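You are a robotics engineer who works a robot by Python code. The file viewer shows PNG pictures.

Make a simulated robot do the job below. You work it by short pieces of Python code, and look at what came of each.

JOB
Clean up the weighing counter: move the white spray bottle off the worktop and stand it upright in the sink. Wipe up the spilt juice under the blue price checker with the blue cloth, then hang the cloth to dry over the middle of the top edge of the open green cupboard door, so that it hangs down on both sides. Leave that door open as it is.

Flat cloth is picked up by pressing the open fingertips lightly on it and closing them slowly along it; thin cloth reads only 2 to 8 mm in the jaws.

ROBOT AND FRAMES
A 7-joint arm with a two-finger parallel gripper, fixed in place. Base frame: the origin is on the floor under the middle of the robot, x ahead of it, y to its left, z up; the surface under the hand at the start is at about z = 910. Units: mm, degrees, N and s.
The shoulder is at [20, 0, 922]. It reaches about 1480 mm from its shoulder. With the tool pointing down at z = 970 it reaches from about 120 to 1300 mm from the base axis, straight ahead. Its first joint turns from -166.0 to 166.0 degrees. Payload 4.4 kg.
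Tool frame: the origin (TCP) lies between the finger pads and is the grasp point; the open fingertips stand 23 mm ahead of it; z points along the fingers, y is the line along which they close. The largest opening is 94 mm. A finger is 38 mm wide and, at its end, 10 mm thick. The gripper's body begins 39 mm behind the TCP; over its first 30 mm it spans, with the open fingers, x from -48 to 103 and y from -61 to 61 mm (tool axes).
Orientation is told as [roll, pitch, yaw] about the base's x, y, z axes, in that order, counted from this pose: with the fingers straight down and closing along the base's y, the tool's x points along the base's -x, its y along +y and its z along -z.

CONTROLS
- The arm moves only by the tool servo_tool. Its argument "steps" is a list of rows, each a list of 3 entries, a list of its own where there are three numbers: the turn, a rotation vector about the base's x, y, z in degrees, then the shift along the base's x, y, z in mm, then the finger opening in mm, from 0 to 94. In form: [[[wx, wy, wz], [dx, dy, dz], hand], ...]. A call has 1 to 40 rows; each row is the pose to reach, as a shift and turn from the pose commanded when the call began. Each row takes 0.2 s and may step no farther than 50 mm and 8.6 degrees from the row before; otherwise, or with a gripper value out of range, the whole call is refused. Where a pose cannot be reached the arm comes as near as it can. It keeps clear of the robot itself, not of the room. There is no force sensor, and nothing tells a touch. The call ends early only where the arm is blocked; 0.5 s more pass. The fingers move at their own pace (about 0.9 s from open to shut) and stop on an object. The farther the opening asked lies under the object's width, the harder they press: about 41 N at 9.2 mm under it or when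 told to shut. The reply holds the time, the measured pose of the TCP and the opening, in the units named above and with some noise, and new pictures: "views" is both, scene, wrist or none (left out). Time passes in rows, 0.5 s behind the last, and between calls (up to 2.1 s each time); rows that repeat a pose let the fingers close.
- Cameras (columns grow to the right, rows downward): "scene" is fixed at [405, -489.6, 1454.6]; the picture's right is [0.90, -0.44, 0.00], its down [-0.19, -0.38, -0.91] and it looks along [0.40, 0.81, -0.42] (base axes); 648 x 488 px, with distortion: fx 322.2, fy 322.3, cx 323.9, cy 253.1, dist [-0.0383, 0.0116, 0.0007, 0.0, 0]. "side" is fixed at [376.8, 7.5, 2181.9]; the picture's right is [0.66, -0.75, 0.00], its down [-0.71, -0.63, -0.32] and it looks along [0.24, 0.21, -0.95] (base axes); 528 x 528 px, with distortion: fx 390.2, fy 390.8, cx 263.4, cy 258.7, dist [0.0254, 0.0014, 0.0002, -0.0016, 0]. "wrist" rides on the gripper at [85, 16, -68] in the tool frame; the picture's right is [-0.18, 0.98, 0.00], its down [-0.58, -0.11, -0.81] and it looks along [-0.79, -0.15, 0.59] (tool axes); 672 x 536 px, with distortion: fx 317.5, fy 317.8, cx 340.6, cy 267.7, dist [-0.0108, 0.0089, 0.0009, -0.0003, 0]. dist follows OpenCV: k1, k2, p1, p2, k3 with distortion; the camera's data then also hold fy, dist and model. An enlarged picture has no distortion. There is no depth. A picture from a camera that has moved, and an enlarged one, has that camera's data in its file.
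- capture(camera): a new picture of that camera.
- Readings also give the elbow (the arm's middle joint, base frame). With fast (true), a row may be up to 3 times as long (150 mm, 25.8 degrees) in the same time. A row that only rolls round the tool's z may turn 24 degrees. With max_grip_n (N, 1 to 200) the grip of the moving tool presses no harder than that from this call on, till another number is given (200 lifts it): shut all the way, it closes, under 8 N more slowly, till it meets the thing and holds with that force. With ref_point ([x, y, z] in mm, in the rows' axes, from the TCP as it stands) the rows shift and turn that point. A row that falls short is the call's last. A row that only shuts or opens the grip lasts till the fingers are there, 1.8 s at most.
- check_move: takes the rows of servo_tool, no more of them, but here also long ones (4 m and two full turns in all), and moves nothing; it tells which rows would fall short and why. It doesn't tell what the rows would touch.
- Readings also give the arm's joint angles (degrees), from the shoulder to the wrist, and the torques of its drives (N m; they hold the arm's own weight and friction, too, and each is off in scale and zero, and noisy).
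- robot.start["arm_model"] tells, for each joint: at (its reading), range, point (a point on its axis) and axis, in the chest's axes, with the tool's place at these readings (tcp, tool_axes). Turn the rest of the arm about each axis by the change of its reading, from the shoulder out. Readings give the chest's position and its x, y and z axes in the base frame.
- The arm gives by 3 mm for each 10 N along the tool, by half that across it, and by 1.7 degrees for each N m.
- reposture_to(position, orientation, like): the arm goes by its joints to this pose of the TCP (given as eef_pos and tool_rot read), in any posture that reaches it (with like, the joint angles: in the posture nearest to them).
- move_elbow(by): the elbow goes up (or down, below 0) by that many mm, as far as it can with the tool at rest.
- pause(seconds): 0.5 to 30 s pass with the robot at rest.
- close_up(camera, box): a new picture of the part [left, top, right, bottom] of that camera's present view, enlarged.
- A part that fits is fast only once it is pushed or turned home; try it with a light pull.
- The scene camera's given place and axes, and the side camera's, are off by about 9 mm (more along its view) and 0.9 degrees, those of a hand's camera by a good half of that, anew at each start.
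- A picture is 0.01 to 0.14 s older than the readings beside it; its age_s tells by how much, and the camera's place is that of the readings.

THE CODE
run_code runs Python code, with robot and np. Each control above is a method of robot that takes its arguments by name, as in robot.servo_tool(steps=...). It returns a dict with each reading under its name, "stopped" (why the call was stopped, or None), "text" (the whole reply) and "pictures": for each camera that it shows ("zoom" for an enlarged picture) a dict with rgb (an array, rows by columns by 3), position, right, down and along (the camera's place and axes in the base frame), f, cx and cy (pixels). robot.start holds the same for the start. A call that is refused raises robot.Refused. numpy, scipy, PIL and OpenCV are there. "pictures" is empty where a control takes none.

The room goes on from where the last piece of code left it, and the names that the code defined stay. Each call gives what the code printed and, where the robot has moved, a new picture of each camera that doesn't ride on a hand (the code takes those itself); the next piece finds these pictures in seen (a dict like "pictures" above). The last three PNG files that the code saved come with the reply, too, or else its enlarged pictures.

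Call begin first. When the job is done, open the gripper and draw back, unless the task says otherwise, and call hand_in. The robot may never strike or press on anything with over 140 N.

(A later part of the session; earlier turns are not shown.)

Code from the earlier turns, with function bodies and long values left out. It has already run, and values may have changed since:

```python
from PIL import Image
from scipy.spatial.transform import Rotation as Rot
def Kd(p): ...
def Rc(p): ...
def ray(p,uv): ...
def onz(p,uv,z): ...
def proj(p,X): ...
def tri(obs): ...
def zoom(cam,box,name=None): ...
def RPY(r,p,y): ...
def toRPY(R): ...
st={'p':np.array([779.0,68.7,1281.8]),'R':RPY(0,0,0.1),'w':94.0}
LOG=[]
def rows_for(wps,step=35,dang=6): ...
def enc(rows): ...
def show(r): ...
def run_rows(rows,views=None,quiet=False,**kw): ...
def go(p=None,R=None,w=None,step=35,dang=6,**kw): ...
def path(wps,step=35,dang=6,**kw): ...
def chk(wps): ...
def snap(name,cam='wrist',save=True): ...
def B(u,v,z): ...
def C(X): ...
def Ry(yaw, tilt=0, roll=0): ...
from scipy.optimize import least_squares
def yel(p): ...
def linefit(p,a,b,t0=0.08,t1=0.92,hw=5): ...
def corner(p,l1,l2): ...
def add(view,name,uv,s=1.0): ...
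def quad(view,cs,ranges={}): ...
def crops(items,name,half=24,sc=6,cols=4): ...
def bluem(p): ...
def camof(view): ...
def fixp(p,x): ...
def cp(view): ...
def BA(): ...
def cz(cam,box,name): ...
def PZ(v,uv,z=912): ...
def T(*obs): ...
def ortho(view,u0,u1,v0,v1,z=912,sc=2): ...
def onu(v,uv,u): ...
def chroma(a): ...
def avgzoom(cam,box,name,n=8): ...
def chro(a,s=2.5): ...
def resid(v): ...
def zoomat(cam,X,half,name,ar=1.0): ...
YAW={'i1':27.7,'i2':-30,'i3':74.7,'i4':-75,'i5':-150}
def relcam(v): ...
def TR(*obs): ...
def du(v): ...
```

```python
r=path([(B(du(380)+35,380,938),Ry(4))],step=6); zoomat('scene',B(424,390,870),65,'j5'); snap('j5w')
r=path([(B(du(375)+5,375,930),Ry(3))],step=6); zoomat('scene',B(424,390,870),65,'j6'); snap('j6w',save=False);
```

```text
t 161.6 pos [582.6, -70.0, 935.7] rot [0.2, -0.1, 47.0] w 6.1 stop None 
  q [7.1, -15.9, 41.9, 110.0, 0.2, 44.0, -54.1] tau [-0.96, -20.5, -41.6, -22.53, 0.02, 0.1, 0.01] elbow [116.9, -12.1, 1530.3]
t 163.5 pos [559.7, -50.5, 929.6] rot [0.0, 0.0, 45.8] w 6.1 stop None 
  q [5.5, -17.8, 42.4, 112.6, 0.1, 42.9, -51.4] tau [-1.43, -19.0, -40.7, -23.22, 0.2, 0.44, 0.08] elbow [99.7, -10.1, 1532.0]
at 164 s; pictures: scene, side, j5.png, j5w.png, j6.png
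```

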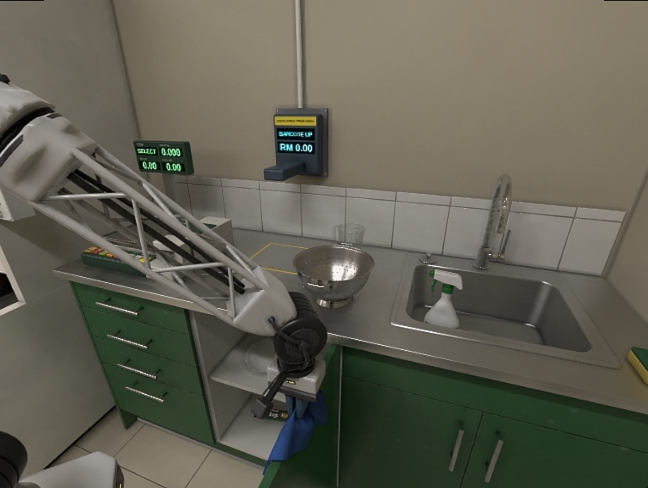

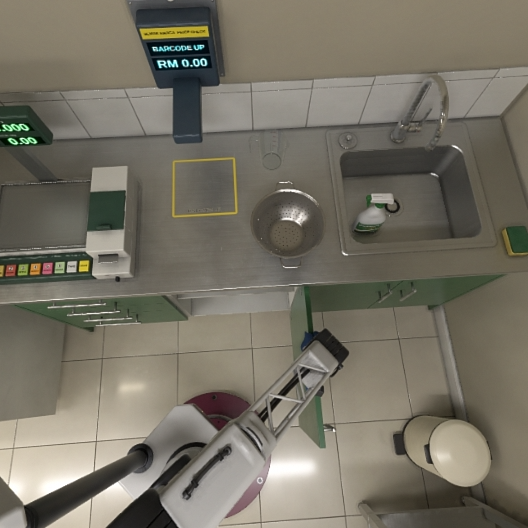

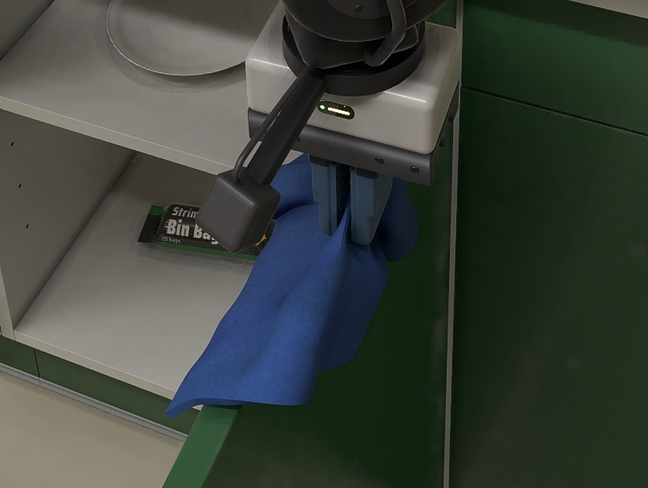

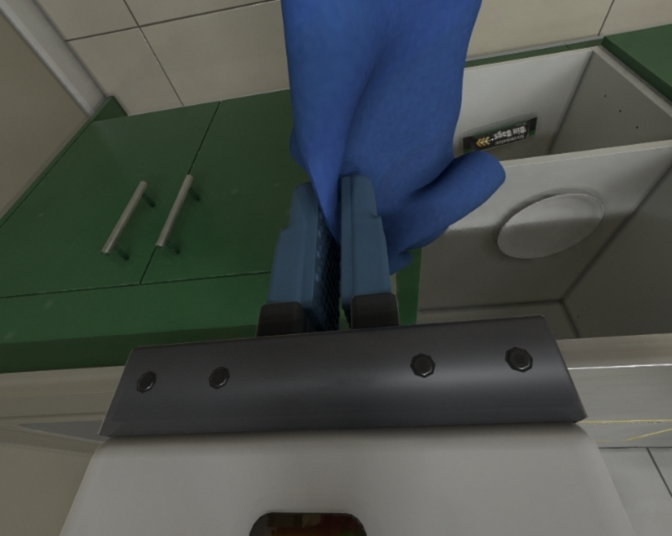

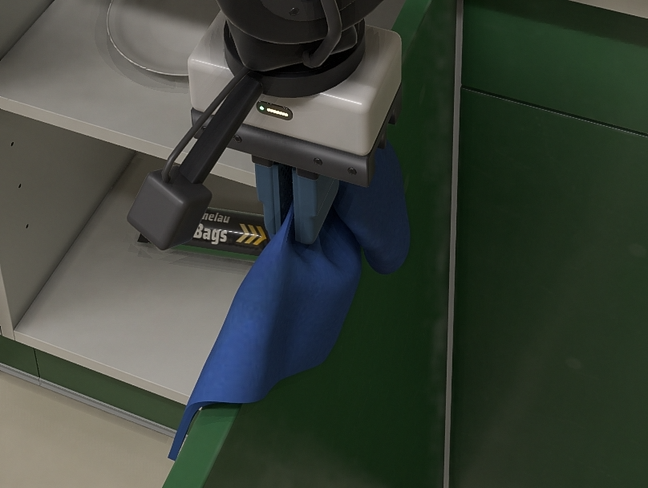

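```python
r=path([(B(du(345),345,922),Ry(2)),(B(du(345),345,912),Ry(2))],step=5); zoomat('scene',B(420,370,870),65,'j7'); snap('j7w'); zoomat('side',B(414,370,880),45,'j7s');
```

```text
t 165.6 pos [535.5, -68.7, 910.6] rot [0.0, -0.2, 45.0] w 6.1 stop None 
  q [7.6, -18.8, 43.4, 114.7, 0.2, 40.8, -52.8] tau [-0.82, -17.83, -39.62, -21.93, 0.12, 0.28, 0.14] elbow [95.2, -9.5, 1528.4]
at 166 s; pictures: scene, side, j7.png, j7w.png, j7s.png
```

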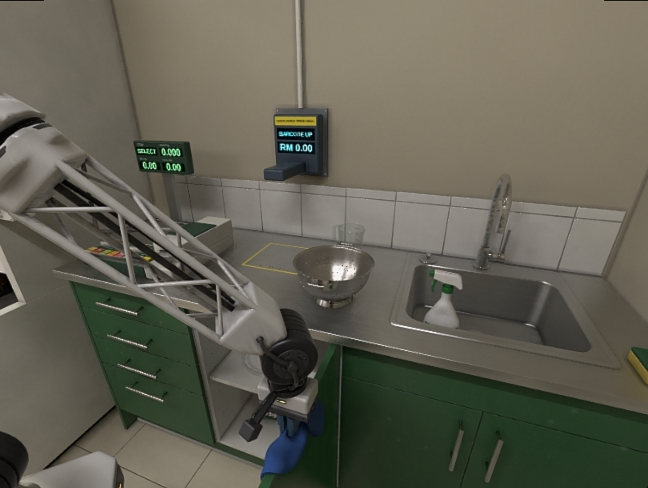

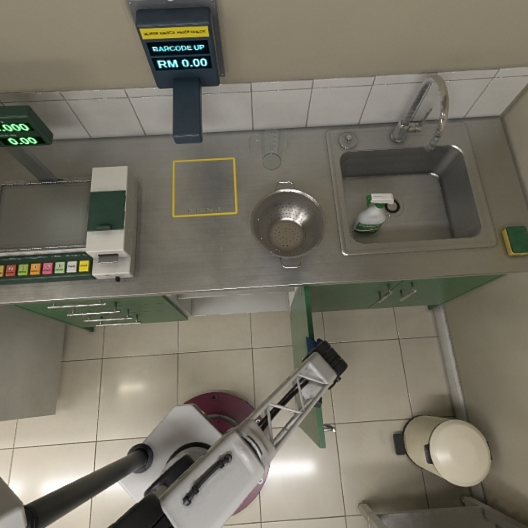

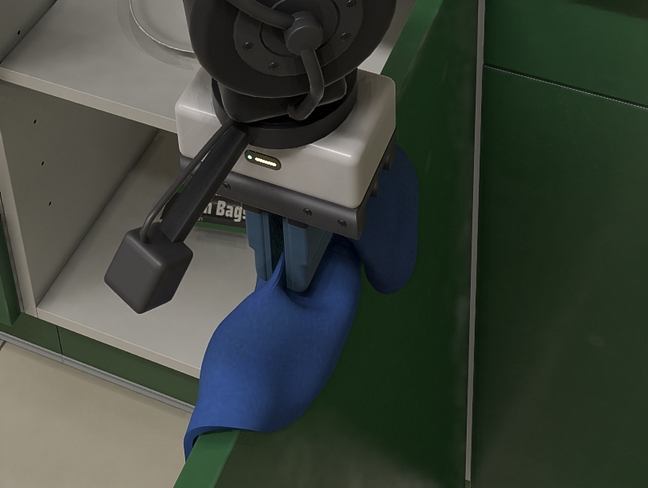

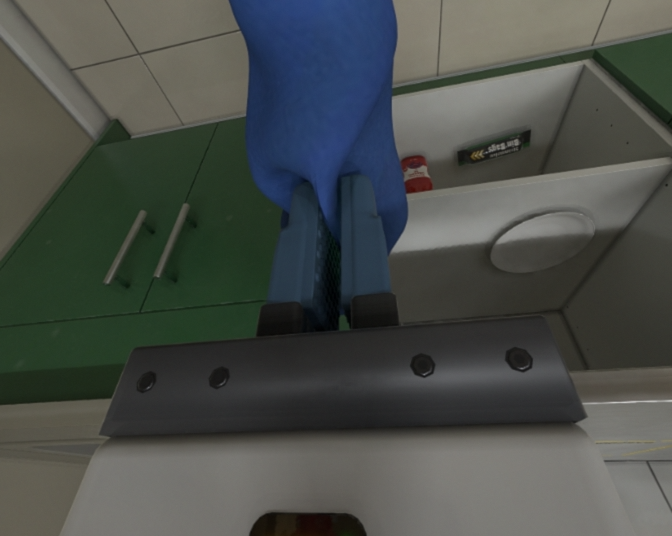

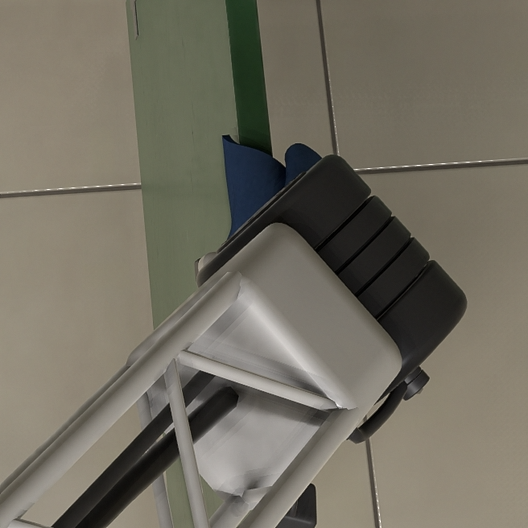

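```python
r=path([(B(du(358),358,912),Ry(2))],step=4,quiet=True)
r=run_rows([(st['p'].copy(),st['R'],w) for w in [5,9,13,18,24,31,39,48,58,58]])
robot.pause(seconds=1)
zoomat('scene',B(420,370,870),65,'k1'); snap('k1w');
```

```text
t 179.1 pos [544.6, -58.2, 911.5] rot [0.0, -0.2, 45.0] w 58.7 stop None 
  q [6.4, -18.2, 43.3, 114.0, 0.2, 40.9, -51.6] tau [-1.8, -18.57, -40.15, -21.99, 0.05, 0.21, 0.2] elbow [100.4, -7.6, 1527.5]
at 180 s; pictures: scene, side, k1.png, k1w.png
```

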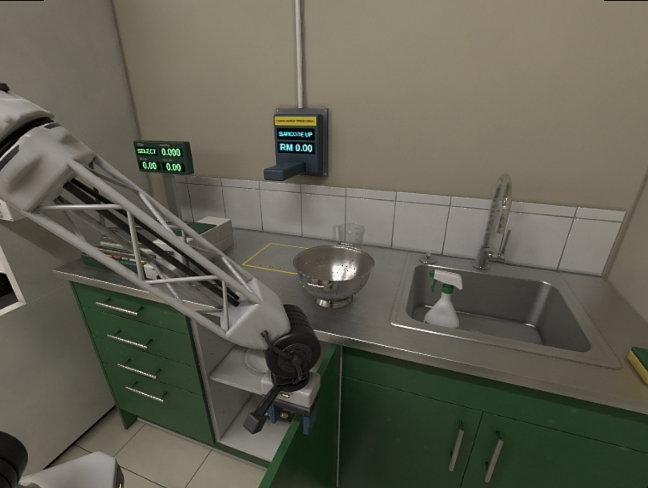

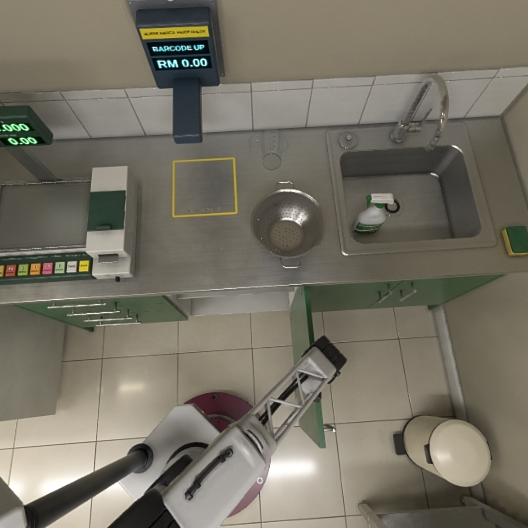

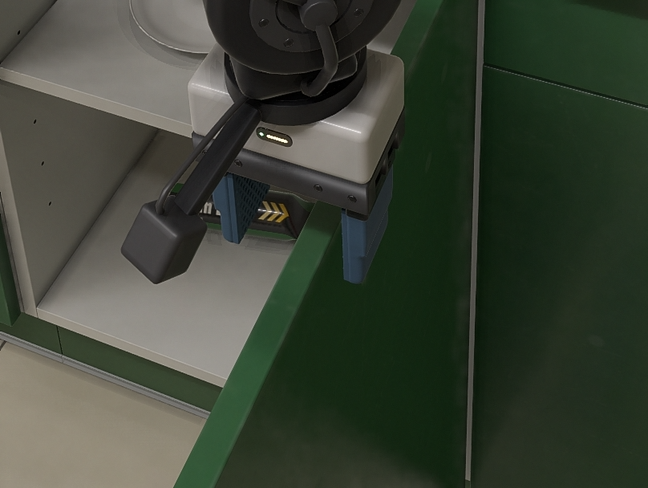

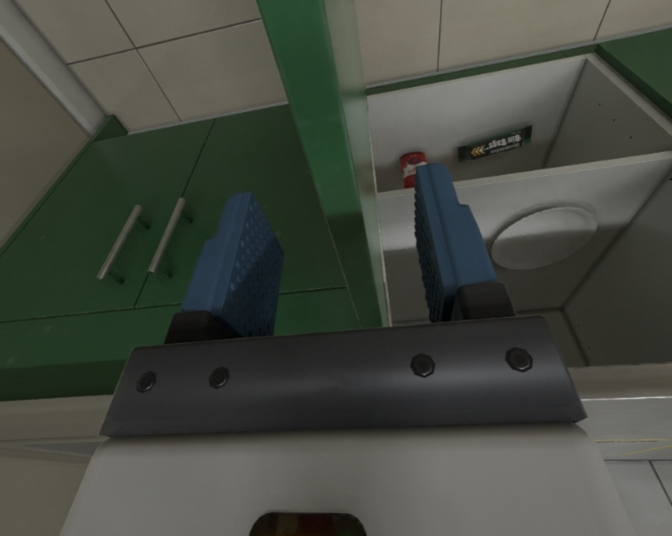

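```python
r=path([(B(414,358,1050),Ry(2),70),(B(414,300,1080),Ry(5,-35))],step=25); snap('l1')
r=path([(B(150,520,1150),Ry(0,-10))],step=30); cz('side',[220,270,440,490],'ls');
```

```text
t 182.9 pos [500.9, -97.8, 1079.4] rot [-0.2, 34.9, 47.8] w 70.4 stop None 
  q [2.3, -18.9, 32.9, 112.7, -26.8, 78.6, -38.8] tau [-1.9, -16.62, -37.16, -25.04, -0.51, 1.07, 0.21] elbow [37.4, -2.4, 1557.0]
t 185.9 pos [483.5, 244.1, 1149.6] rot [-0.3, 10.2, 43.0] w 70.4 stop None 
  q [-28.7, -22.1, 31.3, 107.7, -2.9, 73.0, -13.2] tau [-0.92, -15.6, -39.16, -27.87, 0.15, 0.46, 0.23] elbow [-2.0, -10.7, 1559.9]
at 186 s; pictures: scene, side, l1.png, ls.png
```

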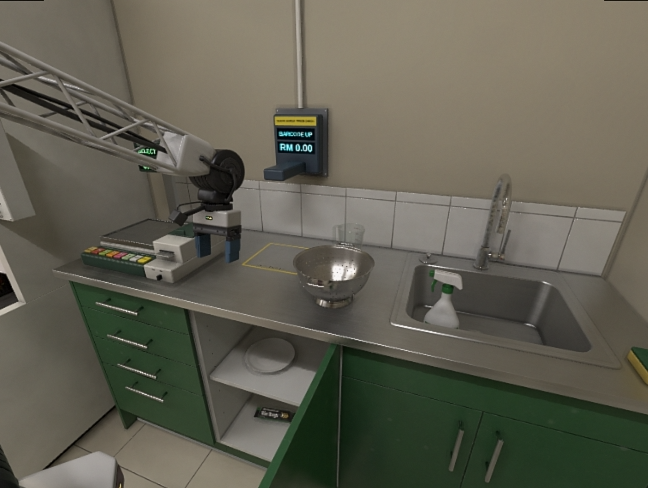

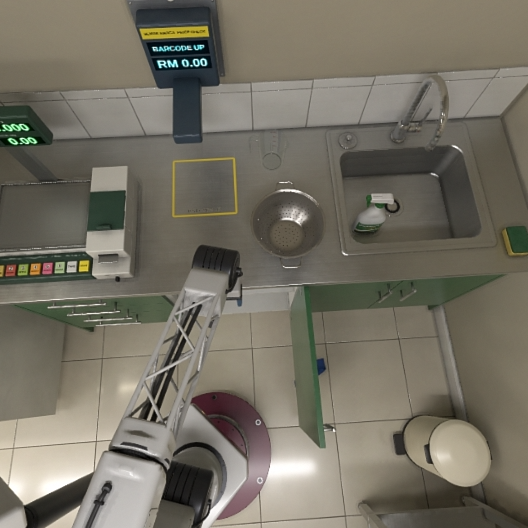

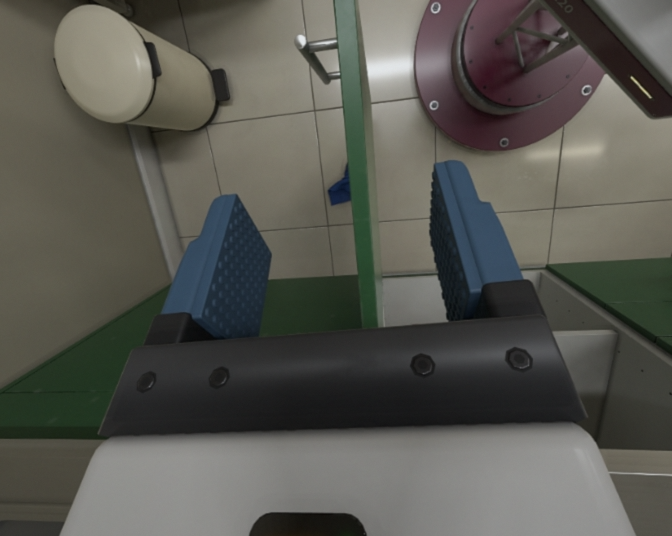

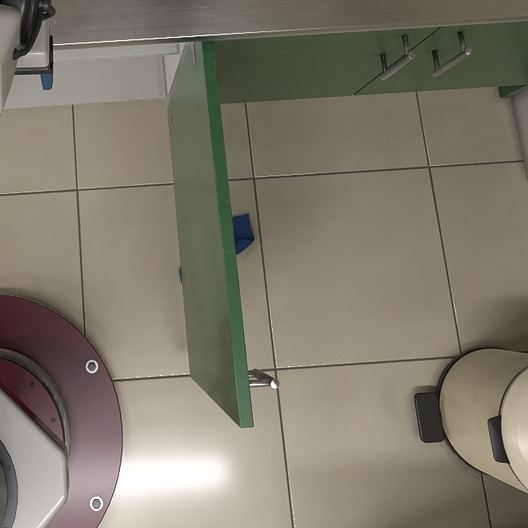

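```python
r=path([(B(400,450,1150),Ry(0,-25)),(B(620,300,1000),Ry(0,-35))],step=30); p=snap('m1')
c=proj(cp('m1'),B(480,330,0))[0]; print(c)
cz('wrist',[int(c[0]-75),int(c[1]-60),int(c[0]+75),int(c[1]+60)],'m1z')
r=path([(B(400,300,1020),Ry(-30,-30)),(B(180,380,1000),Ry(-60,-25))],step=30); p=snap('m2',save=False)
c=proj(cp('m2'),B(450,330,0))[0]; print(c)
cz('wrist',[int(c[0]-100),int(c[1]-80),int(c[0]+100),int(c[1]+80)],'m2z');
```

```text
t 190.4 pos [643.9, -250.1, 999.8] rot [0.3, 34.9, 43.1] w 70.4 stop None 
  q [14.6, -1.2, 34.2, 98.1, -30.4, 72.2, -42.1] tau [-1.14, -31.62, -46.47, -24.2, 0.48, 0.71, 0.29] elbow [230.9, -57.6, 1518.8]
[415.8 169.2]
t 194.1 pos [400.1, 129.9, 1000.0] rot [-0.4, 25.0, -17.3] w 70.4 stop None 
  q [-13.4, -25.0, 36.9, 121.1, 13.1, 69.6, 23.6] tau [-0.78, -11.33, -34.1, -22.92, 0.55, 0.93, 0.01] elbow [-7.7, -7.0, 1547.3]
[324.7 184.3]
at 194 s; pictures: scene, side, m1.png, m1z.png, m2z.png
```

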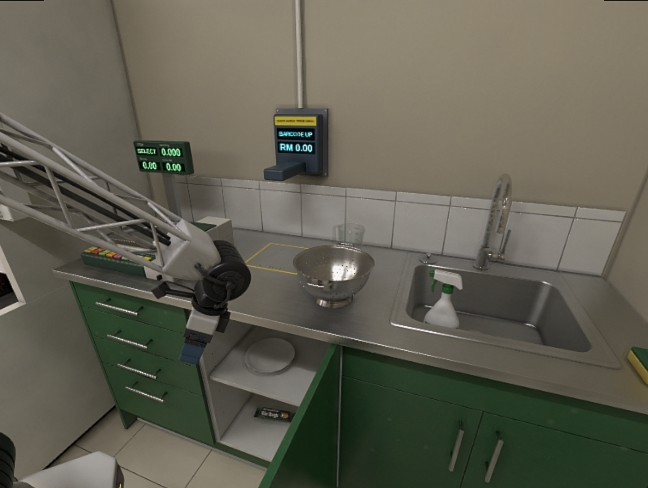

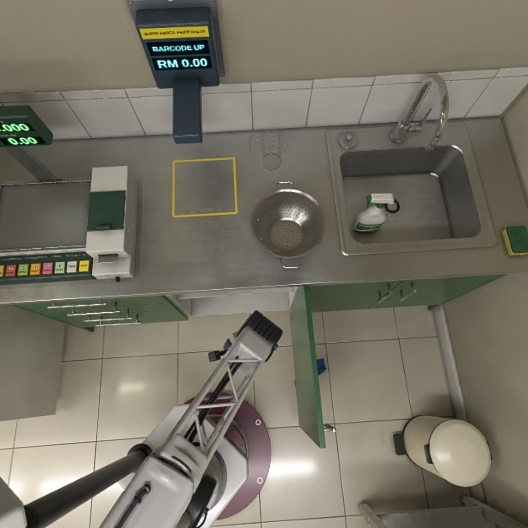

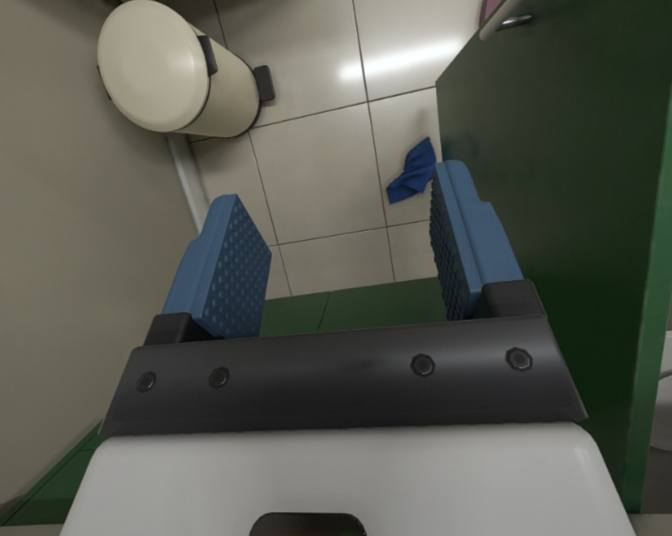

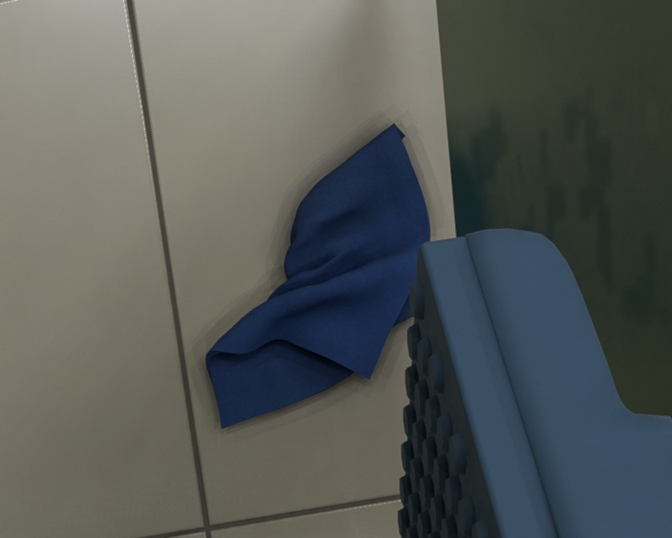

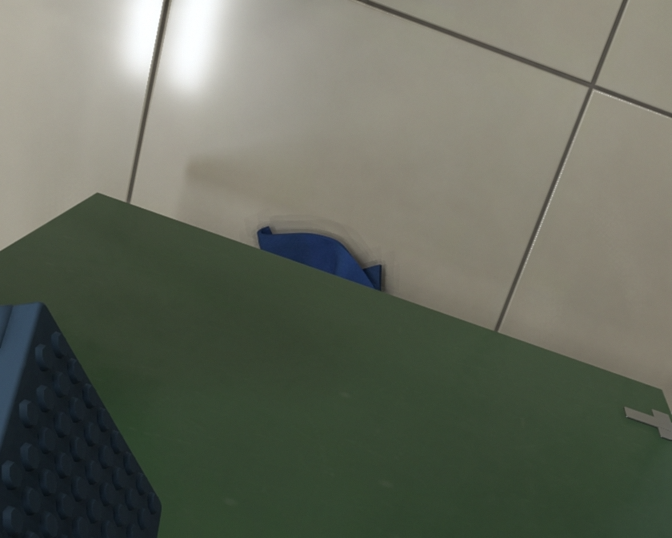

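```python
print('cloth m1z',[PZ('m1z',uv,5) for uv in [(395,124),(430,225),(412,319),(370,379),(222,427),(206,355),(286,270),(300,200)]])
print('cloth m2z',[PZ('m2z',uv,5) for uv in [(258,231),(270,227),(330,237),(381,265),(381,290)]])
print('corner',T(('m1z',(395,124)),('m2z',(258,231))), T(('m1z',(404,136)),('m2z',(270,227))))
print('door bottom corner',T(('m2z',(98,193)),('d3',(302,85)),('a7',(286,155)),('ls',(191,376))), 'outer',PZ('m1',(436,82),100))
print('door bottom hinge',T(('m2z',(661,388)),('a7',(424,205)),('d3',(378,250))))
print('base',[PZ('ls',uv,15) for uv in [(122,430),(85,335),(0,295),(100,520)]])
print('tile', PZ('m2z',(593,87),0), PZ('ls',(78,189),0), PZ('m1z',(207,528),0),PZ('ls',(255,178),0))
im=np.hstack([ortho('m1z',350,650,130,480,z=5,sc=1.6),ortho('m2z',350,650,130,480,z=5,sc=1.6)]); Image.fromarray(im).save('c.png')
AM=robot.start['arm_model']
def FK(q):
    pts=np.array(AM['point'],float)+[0,0,922.3]; ax=np.array(AM['axis'],float); tcp=np.array(AM['tcp'])+[0,0,922.3]
    Rt=np.eye(3);tt=np.zeros(3); out=[];Rs=[]
    for i in range(7):
        out.append(Rt@pts[i]+tt)
        Ri=Rot.from_rotvec(ax[i]/np.linalg.norm(ax[i])*np.radians(q[i]-AM['at'][i])).as_matrix()
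        tt=tt+Rt@(pts[i]-Ri@pts[i]); Rt=Rt@Ri; Rs.append(Rt.copy())
    return np.array(out),Rt@tcp+tt,Rt@np.array(AM['tool_axes']).T,Rs
J,tc,Rt,_=FK(LOG[-1]['joint angles']); print(J,tc,toRPY(Rt))
```

```text
cloth m1z [array([434.6, 236.3,   5. ]), array([414.3, 307.8,   5. ]), array([430.6, 371.6,   5. ]), array([463.6, 410.8,   5. ]), array([575.9, 431.3,   5. ]), array([582.3, 376.1,   5. ]), array([518.3, 323.7,   5. ]), array([504.2, 276.9,   5. ])]
cloth m2z [array([440.6, 239.8,   5. ]), array([432.2, 250.3,   5. ]), array([419.2, 311.3,   5. ]), array([427. , 369.9,   5. ]), array([451.5, 378.7,   5. ])]
corner (array([436.9, 238.9,  16.5]), [2.3, 2.3]) (array([430.3, 248.1,   9.9]), [2.8, 2.8])
door bottom corner (array([418.2, 115.5, 148.2]), [2.9, 0.2, 5.2, 2.9]) outer [420.1 103.2 100. ]
door bottom hinge (array([395.9, 657.1, 170.5]), [11.1, 3.1, 8.1])
base [array([278.6,   2.2,  15. ]), array([206.2, 190. ,  15. ]), array([ 23.3, 277.3,  15. ]), array([ 227.6, -162.2,   15. ])]
tile [197.1 500.    0. ] [198.  499.4   0. ] [595.3 509.    0. ] [601.6 511.    0. ]
[[  20.     0.   700.4]
 [  20.     0.   922.3]
 [-119.   -33.1 1228.6]
 [  -4.5   -5.8 1549.2]
 [ 170.    35.8 1448.8]
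 [ 471.9  107.7 1159.5]
 [ 443.4  116.2 1096.1]] [399.9 129.1 999.2] [ -0.3  25.1 -17.3]
at 194 s; pictures: c.png
```

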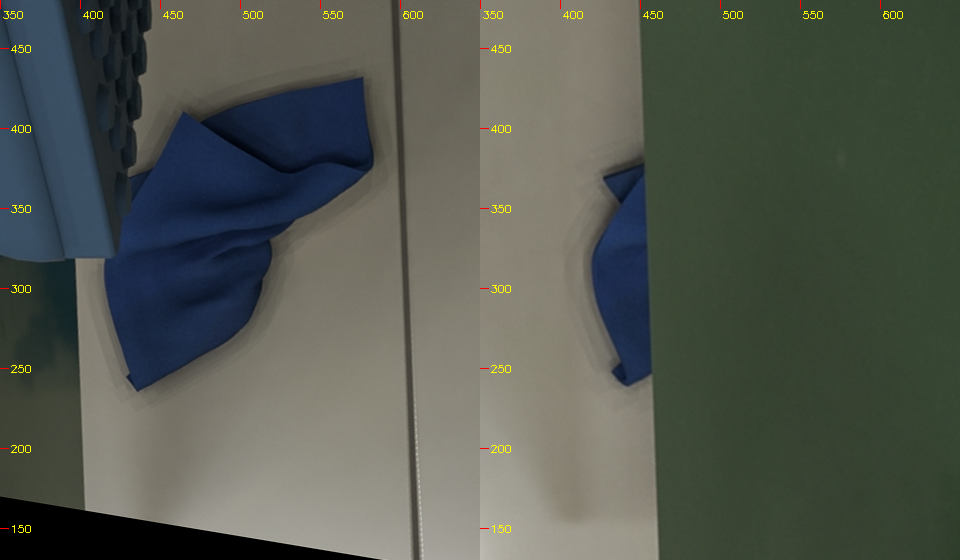

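```python
print('door bottom',onu('m2z',(98,193),414.2),onu('m2z',(497,331),402.0),onu('d3',(302,85),414.2),onu('a7',(286,155),414.2),onu('m1',(436,82),430.8))
def toolplane(v,uv,tcp,R,axis=1,off=0):
    o,d=ray(cp(v),uv); o=R.T@(o-tcp); d=R.T@d; t=(off-o[axis])/d[axis]; return o+t*d
tcp=np.array([1112.7,443.1,1165.6]);R=RPY(-.2,0,-46)
for n,uv,off in [('tip',(293,209),-40),('tip',(333,211),-40),('cam low',(227,96),16),('cam out',(210,76),16),('cam top',(229,55),16),('backbox',(386,90),0),('backbox',(381,131),0),('flange',(372,66),0),('flange',(292,62),0),('j7',(288,45),0),('j7',(380,45),0),('wrist',(405,2),0),('body',(291,82),-40),('body',(358,82),-40)]:
    print(n,toolplane('bc2',uv,tcp,R,1,off))
tcp=np.array([549.9,-54.9,1329.7]);R=RPY(-0.1,-0.2,-107.2)
r=path([(B(300,380,1250),Ry(30,0),20)],step=30)
zoomat('scene',st['p']+[0,0,90],110,'n1'); TC1=(np.array(r['eef_pos']),RPY(*r['tool_rot']))
r=path([(B(300,380,1250),Ry(-50,0),20)],step=30)
zoomat('scene',st['p']+[0,0,90],110,'n2'); TC2=(np.array(r['eef_pos']),RPY(*r['tool_rot'])); Q2=r['joint angles']
```

```text
door bottom [414.2 117.7 166. ] [402.  488.7 158.8] [414.2 120.  173.4] [414.2 124.6 166.3] [430.8 112.8 158.4]
tip [ 16.2 -40.   21.9]
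tip [-19.7 -40.   20.2]
cam low [ 95.5  16.  -64.5]
cam out [112.7  16.  -81.8]
cam top [  95.7   16.  -101.8]
backbox [-50.6   0.  -81.9]
backbox [-50.    0.  -45.7]
flange [ -36.5    0.  -101.8]
flange [  34.1    0.  -101.3]
j7 [  38.8    0.  -115.8]
j7 [ -41.5    0.  -120. ]
wrist [ -58.8    0.  -156.6]
body [ 26.5 -40.  -90.5]
body [-30.8 -40.  -94. ]
t 197.7 pos [482.8, 40.7, 1250.3] rot [0.1, -0.1, 72.8] w 19.9 stop None 
  q [-5.0, -30.4, 25.9, 110.7, 0.1, 73.8, -67.9] tau [-1.34, -7.7, -31.91, -29.03, 0.03, 0.25, 0.21] elbow [-129.8, -13.2, 1555.7]
t 200.9 pos [483.1, 39.1, 1248.7] rot [-0.1, -0.1, -7.0] w 19.9 stop None 
  q [-5.0, -31.3, 27.5, 109.9, -0.1, 73.9, 12.1] tau [-1.97, -6.66, -32.18, -29.25, 0.16, 0.23, 0.09] elbow [-132.3, -10.6, 1550.3]
at 201 s; pictures: scene, side, n1.png, n2.png
```

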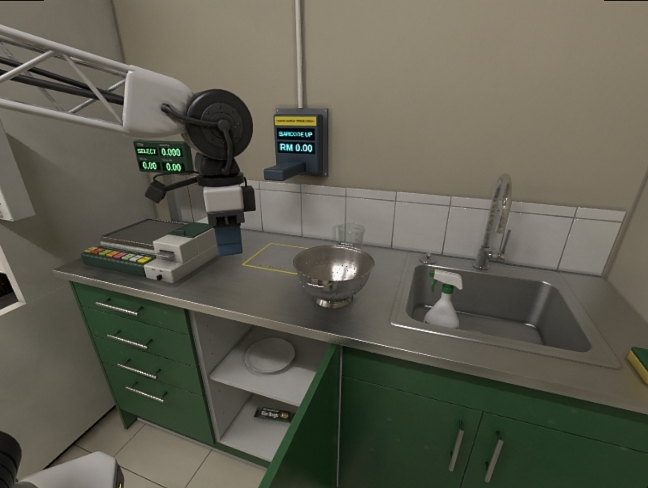

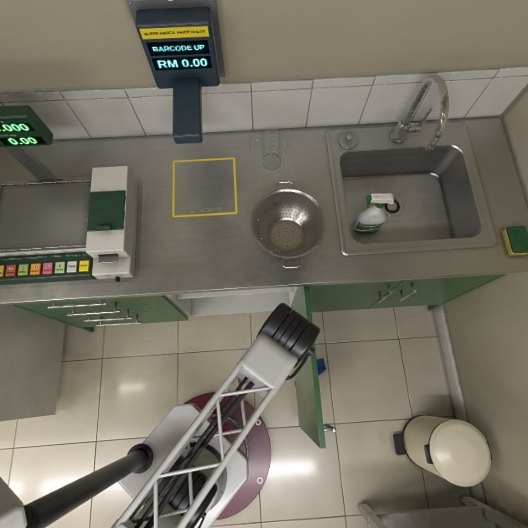

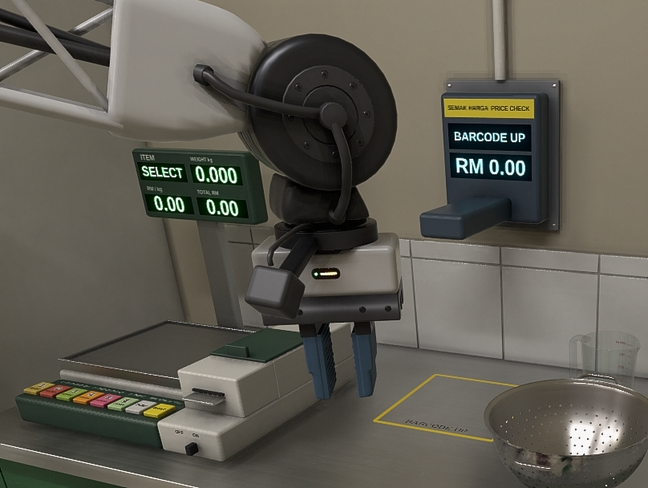

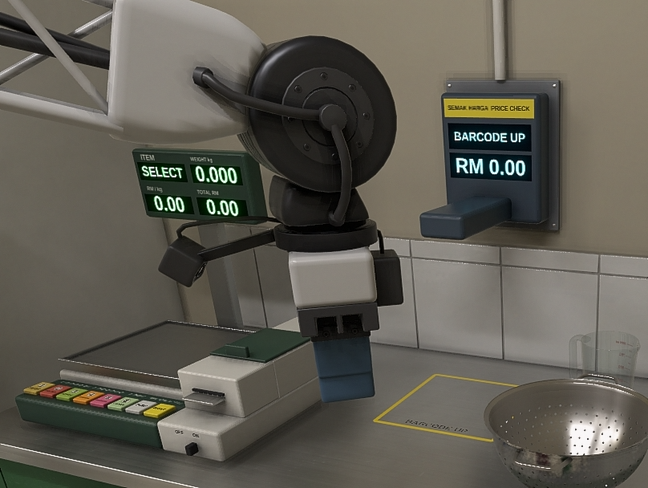

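```python
def boxpts(x,y,z,n=4):
    g=np.stack(np.meshgrid(np.linspace(*x,n),np.linspace(*y,n),np.linspace(*z,n)),-1).reshape(-1,3); return g
def cyl(c,a,r,h0,h1,n=20,m=4):
    a=a/np.linalg.norm(a); e=np.cross(a,[0.3,0.5,0.81]); e/=np.linalg.norm(e); f=np.cross(a,e)
    t=np.linspace(0,2*np.pi,n,endpoint=False)
    return np.vstack([c+a*h+r*(np.cos(t)[:,None]*e+np.sin(t)[:,None]*f) for h in np.linspace(h0,h1,m)])
def bar(a,b,ax,w0,w1,t0,t1,n=12):
    d=(b-a)/np.linalg.norm(b-a); e=np.cross(ax,d); out=[]
    for s_ in np.linspace(0,1,n):
        w=w0+(w1-w0)*s_; t=t0+(t1-t0)*s_
        for i in (-1,0,1):
            for j in (-1,0,1): out.append(a+(b-a)*s_+i*w*ax+j*t*e)
    return np.array(out)
AX=np.array(AM['axis'],float)
def parts(q,w=40):
    J,tc,Rt,Rs=FK(q); a=Rs[0]@AX[1]; a/=np.linalg.norm(a); a5=Rs[3]@AX[4]; a6=Rs[4]@AX[5]; a6/=np.linalg.norm(a6)
    tp=lambda P: tc+P@Rt.T
    o={}
    o['fing']=tp(np.vstack([boxpts((-19,19),(w/2,w/2+11),(-39,23),3),boxpts((-19,19),(-w/2-11,-w/2),(-39,23),3)]))
    o['body']=tp(np.vstack([boxpts((-26,26),(-56,56),(-60,-39)),boxpts((-30,30),(-53,53),(-96,-60)),boxpts((-52,-28),(-22,22),(-88,-44)),cyl(np.zeros(3),np.array([0,0,1.]),37,-113,-96),cyl(np.zeros(3),np.array([0,0,1.]),47,-140,-113)]))
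    o['cam']=tp(np.vstack([boxpts((78,112),(0,34),(-98,-62),3),boxpts((35,90),(0,25),(-115,-90),3)]))
    o['wrist']=np.vstack([cyl(J[5],a6,56,-46,46),cyl(J[5],a6,25,-62,62)])
    o['fore']=np.vstack([bar(J[5]-a5*40,J[5]-a5*420,a6,52,52,50,55),bar(J[5]-a5*420,J[5]-a5*640,a,58,58,58,58)])
    o['elbow']=cyl(J[3],a,80,-85,85)
    d2=Rs[2]@np.array([0.2458,0.0221,0.969])
    o['l2']=bar(J[2],J[2]+d2*340,a,62,62,60,60)
    o['j3']=cyl(J[2],a,88,-98,98)
    return o
a2=np.radians(44.9); V2=np.array([np.cos(a2),np.sin(a2),0]);U2=np.array([np.sin(a2),-np.cos(a2),0])
def dbox(P,lo,hi):
    Q=np.stack([P@U2,P@V2,P[:,2]],1); d=np.maximum(np.array(lo)-Q,Q-np.array(hi))
    return np.where((d<0).all(1),d.max(1),np.linalg.norm(np.maximum(d,0),axis=1))
dc=B(414.3,365,0)@U2; dv0=B(422.5,113,0)@V2; print(dc,dv0,B(300,607,0)@V2)
OB={'door':([dc-8.5,dv0,155],[dc+8.5,610,878]),'top':([-900,595,878],[1300,1300,913]),'cab':([-900,608,100],[1300,1300,878]),'plinth':([-900,640,0],[1300,1300,100]),'floor':([-3000,-3000,-100],[3000,3000,0]),'handle':([dc,dv0+10,600],[dc+50,dv0+70,850])}
def clear(q,w=40,skip=('fing','floor')):
    o=parts(q,w); res=[]
    for k,P in o.items():
        for n,(lo,hi) in OB.items():
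            if (k,n)==skip: continue
            res.append((round(float(dbox(P,lo,hi).min())),k,n))
    return sorted(res)
RNG=np.array(AM['range'])
def IK(p,R,q0,q3=None):
    q0=np.array(q0,float)
    def f(q):
        J,tc,Rt,_=FK(q)
        return np.r_[tc-p,np.degrees(Rot.from_matrix(Rt@R.T).as_rotvec())*5,(q[2]-q3)*0.5 if q3 is not None else 0,(q-q0)*0.002]
    so=least_squares(f,np.clip(q0,RNG[:,0]+1.1,RNG[:,1]-1.1),bounds=(RNG[:,0]+1,RNG[:,1]-1)); return so.x,np.linalg.norm(so.fun[:6])
def Rtilt(theta,phi,psi):
    # fingers lean theta toward azimuth phi (deg from +u toward +v); psi=0: camera on the low side
    return Ry(-90+phi,theta)@Rot.from_euler('z',psi,degrees=True).as_matrix()
def tcp_for(u,v,R,w,zt=3):
    P=np.vstack([boxpts((-19,19),(w/2,w/2+10),(22.9,23),2),boxpts((-19,19),(-w/2-10,-w/2),(22.9,23),2)])@R.T
    tip=R@[0,0,23.]; p=B(u,v,0)-tip*[1,1,0]; p[2]=zt-P[:,2].min(); return p
for th in [30,35,40]:
  for phi in [0,-20]:
    for psi in [0,90,-90]:
        R=Rtilt(th,phi,psi); w=60 if psi==0 else 0
        p=tcp_for(450,305,R,w); q,e=IK(p,R,[0,50,90,40,-40,-30,0],92)
        print(th,phi,psi,q,round(e,1),clear(q,w)[:4])
```

```text
426.1738645764821 98.9298115322662 596.7197275600888
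30 0 0 [  6.2  54.3  92.   36.1  38.3 -31.8   2.9] 0.0 [(-8, 'fore', 'door'), (-6, 'body', 'door'), (-4, 'elbow', 'door'), (2, 'wrist', 'door')]
30 0 90 [  6.2  54.9  92.   35.3  38.4 -31.7  92.8] 0.0 [(-8, 'fore', 'door'), (-6, 'body', 'door'), (-5, 'elbow', 'door'), (2, 'wrist', 'door')]
30 0 -90 [  6.2  54.9  92.   35.3  38.4 -31.7 -87.2] 0.0 [(-8, 'fore', 'door'), (-6, 'body', 'door'), (-5, 'elbow', 'door'), (2, 'wrist', 'door')]
30 -20 0 [  3.5  54.5  92.   33.3  63.8 -29.9  -0.3] 0.0 [(-8, 'body', 'door'), (-7, 'wrist', 'door'), (-3, 'elbow', 'door'), (-2, 'fore', 'door')]
30 -20 90 [   3.5   55.2   92.    32.5 -116.1   29.9  -90.6] 0.0 [(-8, 'body', 'door'), (-7, 'wrist', 'door'), (-2, 'elbow', 'door'), (-2, 'fore', 'door')]
30 -20 -90 [  3.5  55.2  92.   32.5  64.  -29.9 -90.6] 0.0 [(-8, 'body', 'door'), (-7, 'wrist', 'door'), (-2, 'elbow', 'door'), (-2, 'fore', 'door')]
35 0 0 [  4.9  55.3  92.   35.8  39.2 -37.4   3.5] 0.0 [(-8, 'elbow', 'door'), (-1, 'fore', 'door'), (3, 'body', 'door'), (9, 'l2', 'door')]
35 0 90 [  4.9  56.1  92.   35.   39.4 -37.3  93.4] 0.0 [(-7, 'elbow', 'door'), (0, 'fore', 'door'), (2, 'l2', 'door'), (3, 'body', 'door')]
35 0 -90 [  4.9  56.1  92.   35.   39.4 -37.3 -86.6] 0.0 [(-7, 'elbow', 'door'), (0, 'fore', 'door'), (2, 'l2', 'door'), (3, 'body', 'door')]
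35 -20 0 [  1.9  55.6  92.   32.6  64.8 -35.1   0.3] 0.0 [(-8, 'elbow', 'door'), (-7, 'fore', 'door'), (-5, 'l2', 'door'), (-5, 'wrist', 'door')]
35 -20 90 [   1.9   56.3   92.    31.8 -115.    35.   -89.9] 0.0 [(-7, 'elbow', 'door'), (-6, 'fore', 'door'), (-6, 'l2', 'door'), (-5, 'wrist', 'door')]
35 -20 -90 [  1.9  56.3  92.   31.8  65.  -35.  -89.9] 0.0 [(-7, 'elbow', 'door'), (-6, 'fore', 'door'), (-6, 'l2', 'door'), (-5, 'wrist', 'door')]
40 0 0 [  3.7  56.6  92.   35.3  40.4 -42.9   3.9] 0.0 [(-4, 'elbow', 'door'), (-2, 'l2', 'door'), (0, 'fore', 'door'), (8, 'cam', 'floor')]
40 0 90 [  3.7  57.4  92.   34.3  40.5 -42.8  93.7] 0.0 [(-8, 'l2', 'door'), (-5, 'elbow', 'door'), (-1, 'fore', 'door'), (15, 'body', 'door')]
40 0 -90 [  3.7  57.4  92.   34.3  40.5 -42.8 -86.3] 0.0 [(-8, 'l2', 'door'), (-5, 'elbow', 'door'), (-1, 'fore', 'door'), (15, 'body', 'door')]
40 -20 0 [  0.3  56.8  92.   31.7  66.2 -40.2   0.7] 0.0 [(-8, 'elbow', 'door'), (-8, 'fore', 'door'), (-2, 'l2', 'door'), (7, 'body', 'door')]
40 -20 90 [   0.4   57.6   92.    30.7 -113.7   40.1  -89.6] 0.0 [(-7, 'elbow', 'door'), (-7, 'fore', 'door'), (-2, 'l2', 'door'), (8, 'wrist', 'door')]
40 -20 -90 [  0.3  57.6  92.   30.7  66.3 -40.1 -89.6] 0.0 [(-7, 'elbow', 'door'), (-7, 'fore', 'door'), (-2, 'l2', 'door'), (8, 'wrist', 'door')]
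at 201 s; pictures: none, as the robot has not moved
```

```python
def tcp_low(u,v,R,w,zt=5):
    # put the lowest fingertip edge's centre at (u,v,zt)
    P=np.vstack([boxpts((-19,19),(w/2,w/2+10),(22.9,23),2),boxpts((-19,19),(-w/2-10,-w/2),(22.9,23),2)])@R.T
    m=P[:,2].min(); c=P[P[:,2]<m+1.5].mean(0); return B(u,v,zt)-c
res=[]
for (u,v) in [(445,340),(455,375)]:
  for th in [40,47,54,61]:
    for phi in [-10,-25,-40]:
      for psi,w in [(90,40),(-90,40),(180,60),(0,60)]:
        if psi==0 and th>40: continue
        R=Rtilt(th,phi,psi); p=tcp_low(u,v,R,w); q,e=IK(p,R,[0,55,90,35,60,-45,psi*0.9 if psi!=180 else 160],93.5)
        c=clear(q,w); res.append((c[0][0],u,v,th,phi,psi,q,e,c[:4]))
res.sort(key=lambda x:-x[0])
for x in res[:22]: print(x[1:6],x[6],round(x[7],1),x[8])
```

```text
(445, 340, 54, -10, 90) [ -3.4  59.5  93.5  26.6  60.7 -53.8  89.5] 0.0 [(13, 'body', 'door'), (20, 'body', 'floor'), (22, 'elbow', 'door'), (23, 'fore', 'door')]
(445, 340, 54, -10, -90) [ -3.4  59.5  93.5  26.6  60.7 -53.8 -90.5] 0.0 [(13, 'body', 'door'), (20, 'body', 'floor'), (22, 'elbow', 'door'), (23, 'fore', 'door')]
(445, 340, 54, -25, 90) [ -5.1  60.1  93.5  22.6  79.9 -53.2  85.4] 0.0 [(13, 'body', 'door'), (20, 'body', 'floor'), (20, 'wrist', 'door'), (23, 'fore', 'door')]
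(445, 340, 54, -25, -90) [ -5.1  60.1  93.5  22.6  79.9 -53.2 -94.6] 0.0 [(13, 'body', 'door'), (20, 'body', 'floor'), (20, 'wrist', 'door'), (23, 'fore', 'door')]
(455, 375, 54, -10, 90) [ -5.2  60.1  93.5  22.8  64.6 -52.4  85.9] 0.0 [(13, 'body', 'door'), (20, 'body', 'floor'), (26, 'cam', 'door'), (26, 'wrist', 'door')]
(455, 375, 54, -10, -90) [ -5.2  60.1  93.5  22.8  64.6 -52.4 -94.1] 0.0 [(13, 'body', 'door'), (20, 'body', 'floor'), (26, 'wrist', 'door'), (27, 'fore', 'door')]
(445, 340, 61, -10, 90) [ -5.3  62.2  93.5  23.9  62.5 -60.8  89.6] 0.0 [(12, 'body', 'floor'), (27, 'body', 'door'), (36, 'elbow', 'door'), (37, 'cam', 'door')]
(445, 340, 61, -10, -90) [ -5.3  62.2  93.5  23.9  62.5 -60.8 -90.4] 0.0 [(12, 'body', 'floor'), (27, 'body', 'door'), (36, 'elbow', 'door'), (39, 'fore', 'door')]
(445, 340, 61, -25, 90) [ -7.   62.9  93.5  19.3  81.3 -60.3  85.2] 0.0 [(12, 'body', 'floor'), (20, 'body', 'door'), (35, 'cam', 'door'), (37, 'wrist', 'door')]
(445, 340, 61, -25, -90) [ -7.   62.9  93.5  19.3  81.3 -60.3 -94.8] 0.0 [(12, 'body', 'floor'), (20, 'body', 'door'), (37, 'wrist', 'door'), (38, 'fore', 'door')]
(445, 340, 61, -40, 90) [ -7.2  64.2  93.5  13.8  98.9 -62.   80.4] 0.0 [(12, 'body', 'floor'), (13, 'fore', 'door'), (13, 'wrist', 'door'), (20, 'body', 'door')]
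(445, 340, 61, -40, -90) [ -7.2  64.2  93.5  13.8  98.9 -62.  -99.6] 0.0 [(12, 'body', 'floor'), (13, 'fore', 'door'), (13, 'wrist', 'door'), (20, 'body', 'door')]
(455, 375, 61, -10, 90) [ -6.9  62.8  93.5  20.   65.8 -59.4  86.1] 0.0 [(12, 'body', 'floor'), (21, 'body', 'door'), (35, 'cam', 'door'), (43, 'fore', 'door')]
(455, 375, 61, -10, -90) [ -6.9  62.8  93.5  20.   65.8 -59.4 -93.9] 0.0 [(12, 'body', 'floor'), (21, 'body', 'door'), (43, 'cam', 'floor'), (43, 'fore', 'door')]
(455, 375, 61, -25, 90) [ -8.3  63.9  93.5  14.8  84.7 -60.   81.2] 0.0 [(12, 'body', 'floor'), (20, 'body', 'door'), (26, 'wrist', 'door'), (27, 'fore', 'door')]
(455, 375, 61, -25, -90) [ -8.3  63.9  93.5  14.8  84.7 -60.  -98.8] 0.0 [(12, 'body', 'floor'), (20, 'body', 'door'), (26, 'wrist', 'door'), (27, 'fore', 'door')]
(455, 375, 54, -25, 90) [ -6.6  61.   93.5  18.3  83.9 -52.9  81.1] 0.0 [(9, 'wrist', 'door'), (10, 'body', 'door'), (12, 'fore', 'door'), (20, 'body', 'floor')]
(455, 375, 54, -25, -90) [ -6.6  61.   93.5  18.3  83.9 -52.9 -98.9] 0.0 [(9, 'wrist', 'door'), (10, 'body', 'door'), (12, 'fore', 'door'), (20, 'body', 'floor')]
(445, 340, 47, -10, 90) [ -1.5  57.2  93.5  28.5  59.1 -46.6  89.1] 0.0 [(6, 'body', 'door'), (7, 'elbow', 'door'), (7, 'fore', 'door'), (13, 'l2', 'door')]
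(445, 340, 47, -10, -90) [ -1.5  57.2  93.5  28.5  59.1 -46.6 -90.9] 0.0 [(6, 'body', 'door'), (7, 'elbow', 'door'), (7, 'fore', 'door'), (13, 'l2', 'door')]
(455, 375, 61, -40, 90) [ -8.5  65.8  93.5   8.5 102.  -62.9  76.2] 0.0 [(3, 'fore', 'door'), (3, 'wrist', 'door'), (12, 'body', 'floor'), (17, 'body', 'door')]
(455, 375, 61, -40, -90) [  -8.5   65.8   93.5    8.5  102.   -62.9 -103.8] 0.0 [(3, 'fore', 'door'), (3, 'wrist', 'door'), (12, 'body', 'floor'), (17, 'body', 'door')]
at 201 s; pictures: none, as the robot has not moved
```

```python
def planar(q1,rw,zw,q3,q567,q0=(20,70)):
    def f(x):
        J=FK([q1,x[0],q3,x[1],0,0,0])[0]; return [np.hypot(*J[5][:2])-rw,J[5][2]-zw]
    so=least_squares(f,q0,bounds=([-83,3],[117,146])); return np.array([q1,so.x[0],q3,so.x[1],*q567]),np.linalg.norm(so.fun)
WQ=[np.array(LOG[-1]['joint angles'])]
for a in [(-22,450,1180,45,(0,55,-10)),(-22,440,950,70,(-15,40,-25)),(-22,440,720,88,(-50,35,-50)),(-22,450,500,92.5,(-90,45,-75)),(-20,470,300,92.5,(-108,55,-88))]:
    q,e=planar(*a); WQ.append(q); J,tc,Rt,_=FK(q); print(q,round(e,1),'tcp',C(tc),'dir',C(Rt[:,2]*100),'elbow',C(J[3]),'j3',C(J[2]))
def pathclear(qa,qb,w=40,n=12):
    best={}
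    for t in np.linspace(0,1,n):
        for d,k,o in clear(qa+(qb-qa)*t,w)[:6]: best[(k,o)]=min(best.get((k,o),1e9),d)
    return sorted([(d,*k) for k,d in best.items()])[:4]
for a,b in zip(WQ[:-1],WQ[1:]): print(pathclear(a,b))
```

```text
[-22.  -35.5  45.  118.2   0.   55.  -10. ] 0.0 tcp [ 165.3  409.6 1003.2] dir [ -1.7  -4.4 -99.9] elbow [ -19.5  -71.6 1522.7] j3 [ -56.7 -168.7 1197.4]
[-22.  -34.8  70.  112.  -15.   40.  -25. ] 0.0 tcp [185.4 379.9 776.5] dir [ 11.7 -15.9 -98. ] elbow [  28.7   53.8 1447.8] j3 [ -55.5 -165.5 1199.8]
[-22.  -18.4  88.   96.8 -50.   35.  -50. ] 0.0 tcp [226.7 352.8 563.7] dir [ 35.1 -31.2 -88.3] elbow [  95.   226.6 1315. ] j3 [ -24.6  -85.1 1243. ]
[-22.   11.5  92.5  76.1 -90.   45.  -75. ] 0.0 tcp [284.9 372.3 374.8] dir [ 66.  -25.5 -70.7] elbow [ 151.   372.7 1124.1] j3 [  37.8   77.6 1253.5]
[ -20.    38.8   92.5   51.5 -108.    55.   -88. ] 0.0 tcp [332.2 412.6 196.4] dir [ 80.5  -9.8 -58.5] elbow [182.9 413.5 925.7] j3 [  96.4  209.7 1185.6]
[(179, 'fing', 'top'), (188, 'body', 'top'), (206, 'fing', 'cab'), (222, 'body', 'cab')]
[(132, 'wrist', 'top'), (141, 'body', 'top'), (154, 'wrist', 'cab'), (158, 'body', 'cab')]
[(101, 'cam', 'door'), (120, 'wrist', 'top'), (128, 'wrist', 'cab'), (135, 'fore', 'top')]
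[(71, 'cam', 'door'), (79, 'fing', 'door'), (102, 'body', 'door'), (107, 'fore', 'top')]
[(33, 'fing', 'door'), (67, 'body', 'door'), (67, 'fore', 'top'), (77, 'cam', 'door')]
at 201 s; pictures: none, as the robot has not moved
```

```python
def goq(q,quiet=False):
    J,tc,Rt,_=FK(q); u,s_,vt=np.linalg.svd(Rt); Rt=u@vt
    r=robot.reposture_to(position=tc.tolist(),orientation=toRPY(Rt).tolist(),like=np.array(q,float).tolist())
    LOG.append({k:v for k,v in r.items() if k!='pictures'})
    st['p'],st['R']=tc,Rt
    if r['stopped']: print('STOPPED',r['text']); st['p']=np.array(r['eef_pos']); st['R']=RPY(*r['tool_rot'])
    if not quiet: show(r); print('  dq',np.array(r['joint angles'])-q,clear(r['joint angles'],st['w'])[:3])
    return r
r=go(w=40,quiet=True)
WQ[4][0]=-25; WQ[5][0]=-27
for a,b in zip(WQ[0:3],WQ[1:4]):
    for t in (0.5,1):
        r=goq(a+(b-a)*t)
        assert not r['stopped'] and np.abs(np.array(r['joint angles'])-(a+(b-a)*t))[:4].max()<6
snap('o1');
```

```text
t 203.4 pos [461.2, 106.8, 1125.0] rot [-0.4, 1.3, 12.4] w 39.9 stop None 
  q [-13.7, -32.4, 34.6, 115.0, -0.5, 64.0, 1.5] tau [-1.21, -7.37, -33.08, -27.59, 0.15, 0.32, 0.16] elbow [-96.8, -25.7, 1545.0]
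  dq [-0.2  1.  -1.6  0.9 -0.5 -0.5  0.5] [(247, 'fing', 'top'), (259, 'fing', 'door'), (283, 'fing', 'cab')]
t 204.8 pos [412.1, 158.1, 1002.7] rot [0.7, 2.9, 31.9] w 39.9 stop None 
  q [-22.0, -34.0, 43.1, 119.3, 0.1, 54.5, -10.0] tau [-1.14, -8.09, -35.32, -25.15, 0.26, 0.49, 0.06] elbow [-58.9, -35.1, 1528.9]
  dq [ 0.   1.5 -1.9  1.1  0.1 -0.5  0. ] [(179, 'fing', 'top'), (187, 'body', 'top'), (206, 'fing', 'cab')]
t 205.9 pos [418.1, 143.6, 891.8] rot [-3.3, 6.6, 44.8] w 39.9 stop None 
  q [-22.1, -33.4, 55.4, 116.3, -7.8, 46.9, -17.2] tau [-1.36, -11.03, -38.9, -22.02, -0.1, 0.36, 0.35] elbow [8.5, -5.3, 1498.4]
  dq [-0.1  1.8 -2.1  1.2 -0.3 -0.6  0.3] [(142, 'body', 'top'), (162, 'body', 'cab'), (168, 'wrist', 'top')]
t 207.2 pos [405.8, 123.2, 776.5] rot [-4.0, 10.8, 58.4] w 39.9 stop None 
  q [-22.0, -35.6, 71.0, 111.4, -14.8, 40.4, -24.9] tau [-1.58, -11.47, -41.34, -18.89, -0.15, 0.47, 0.13] elbow [56.5, 14.1, 1444.1]
  dq [ 0.  -0.8  1.  -0.6  0.2  0.4  0.1] [(132, 'wrist', 'top'), (153, 'body', 'top'), (153, 'wrist', 'cab')]
t 208.8 pos [420.9, 100.8, 672.9] rot [0.8, 21.3, 88.1] w 39.9 stop None 
  q [-22.0, -25.2, 77.5, 105.2, -33.0, 36.8, -36.9] tau [-1.49, -16.69, -42.03, -14.65, -0.18, 0.75, 0.31] elbow [164.1, 57.0, 1393.9]
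  dq [ 0.   1.4 -1.5  0.8 -0.5 -0.7  0.6] [(120, 'wrist', 'top'), (129, 'wrist', 'cab'), (134, 'cam', 'door')]
t 210.3 pos [413.3, 75.3, 563.0] rot [14.1, 24.6, 122.0] w 39.9 stop None 
  q [-22.0, -16.1, 85.8, 97.9, -51.0, 34.4, -48.9] tau [-1.69, -19.7, -40.42, -9.73, -0.15, 0.78, 0.19] elbow [243.2, 90.2, 1319.0]
  dq [ 0.   2.3 -2.2  1.1 -1.  -0.6  1.1] [(101, 'cam', 'door'), (134, 'wrist', 'cab'), (145, 'fing', 'door')]
at 210 s; pictures: scene, side, o1.png
```

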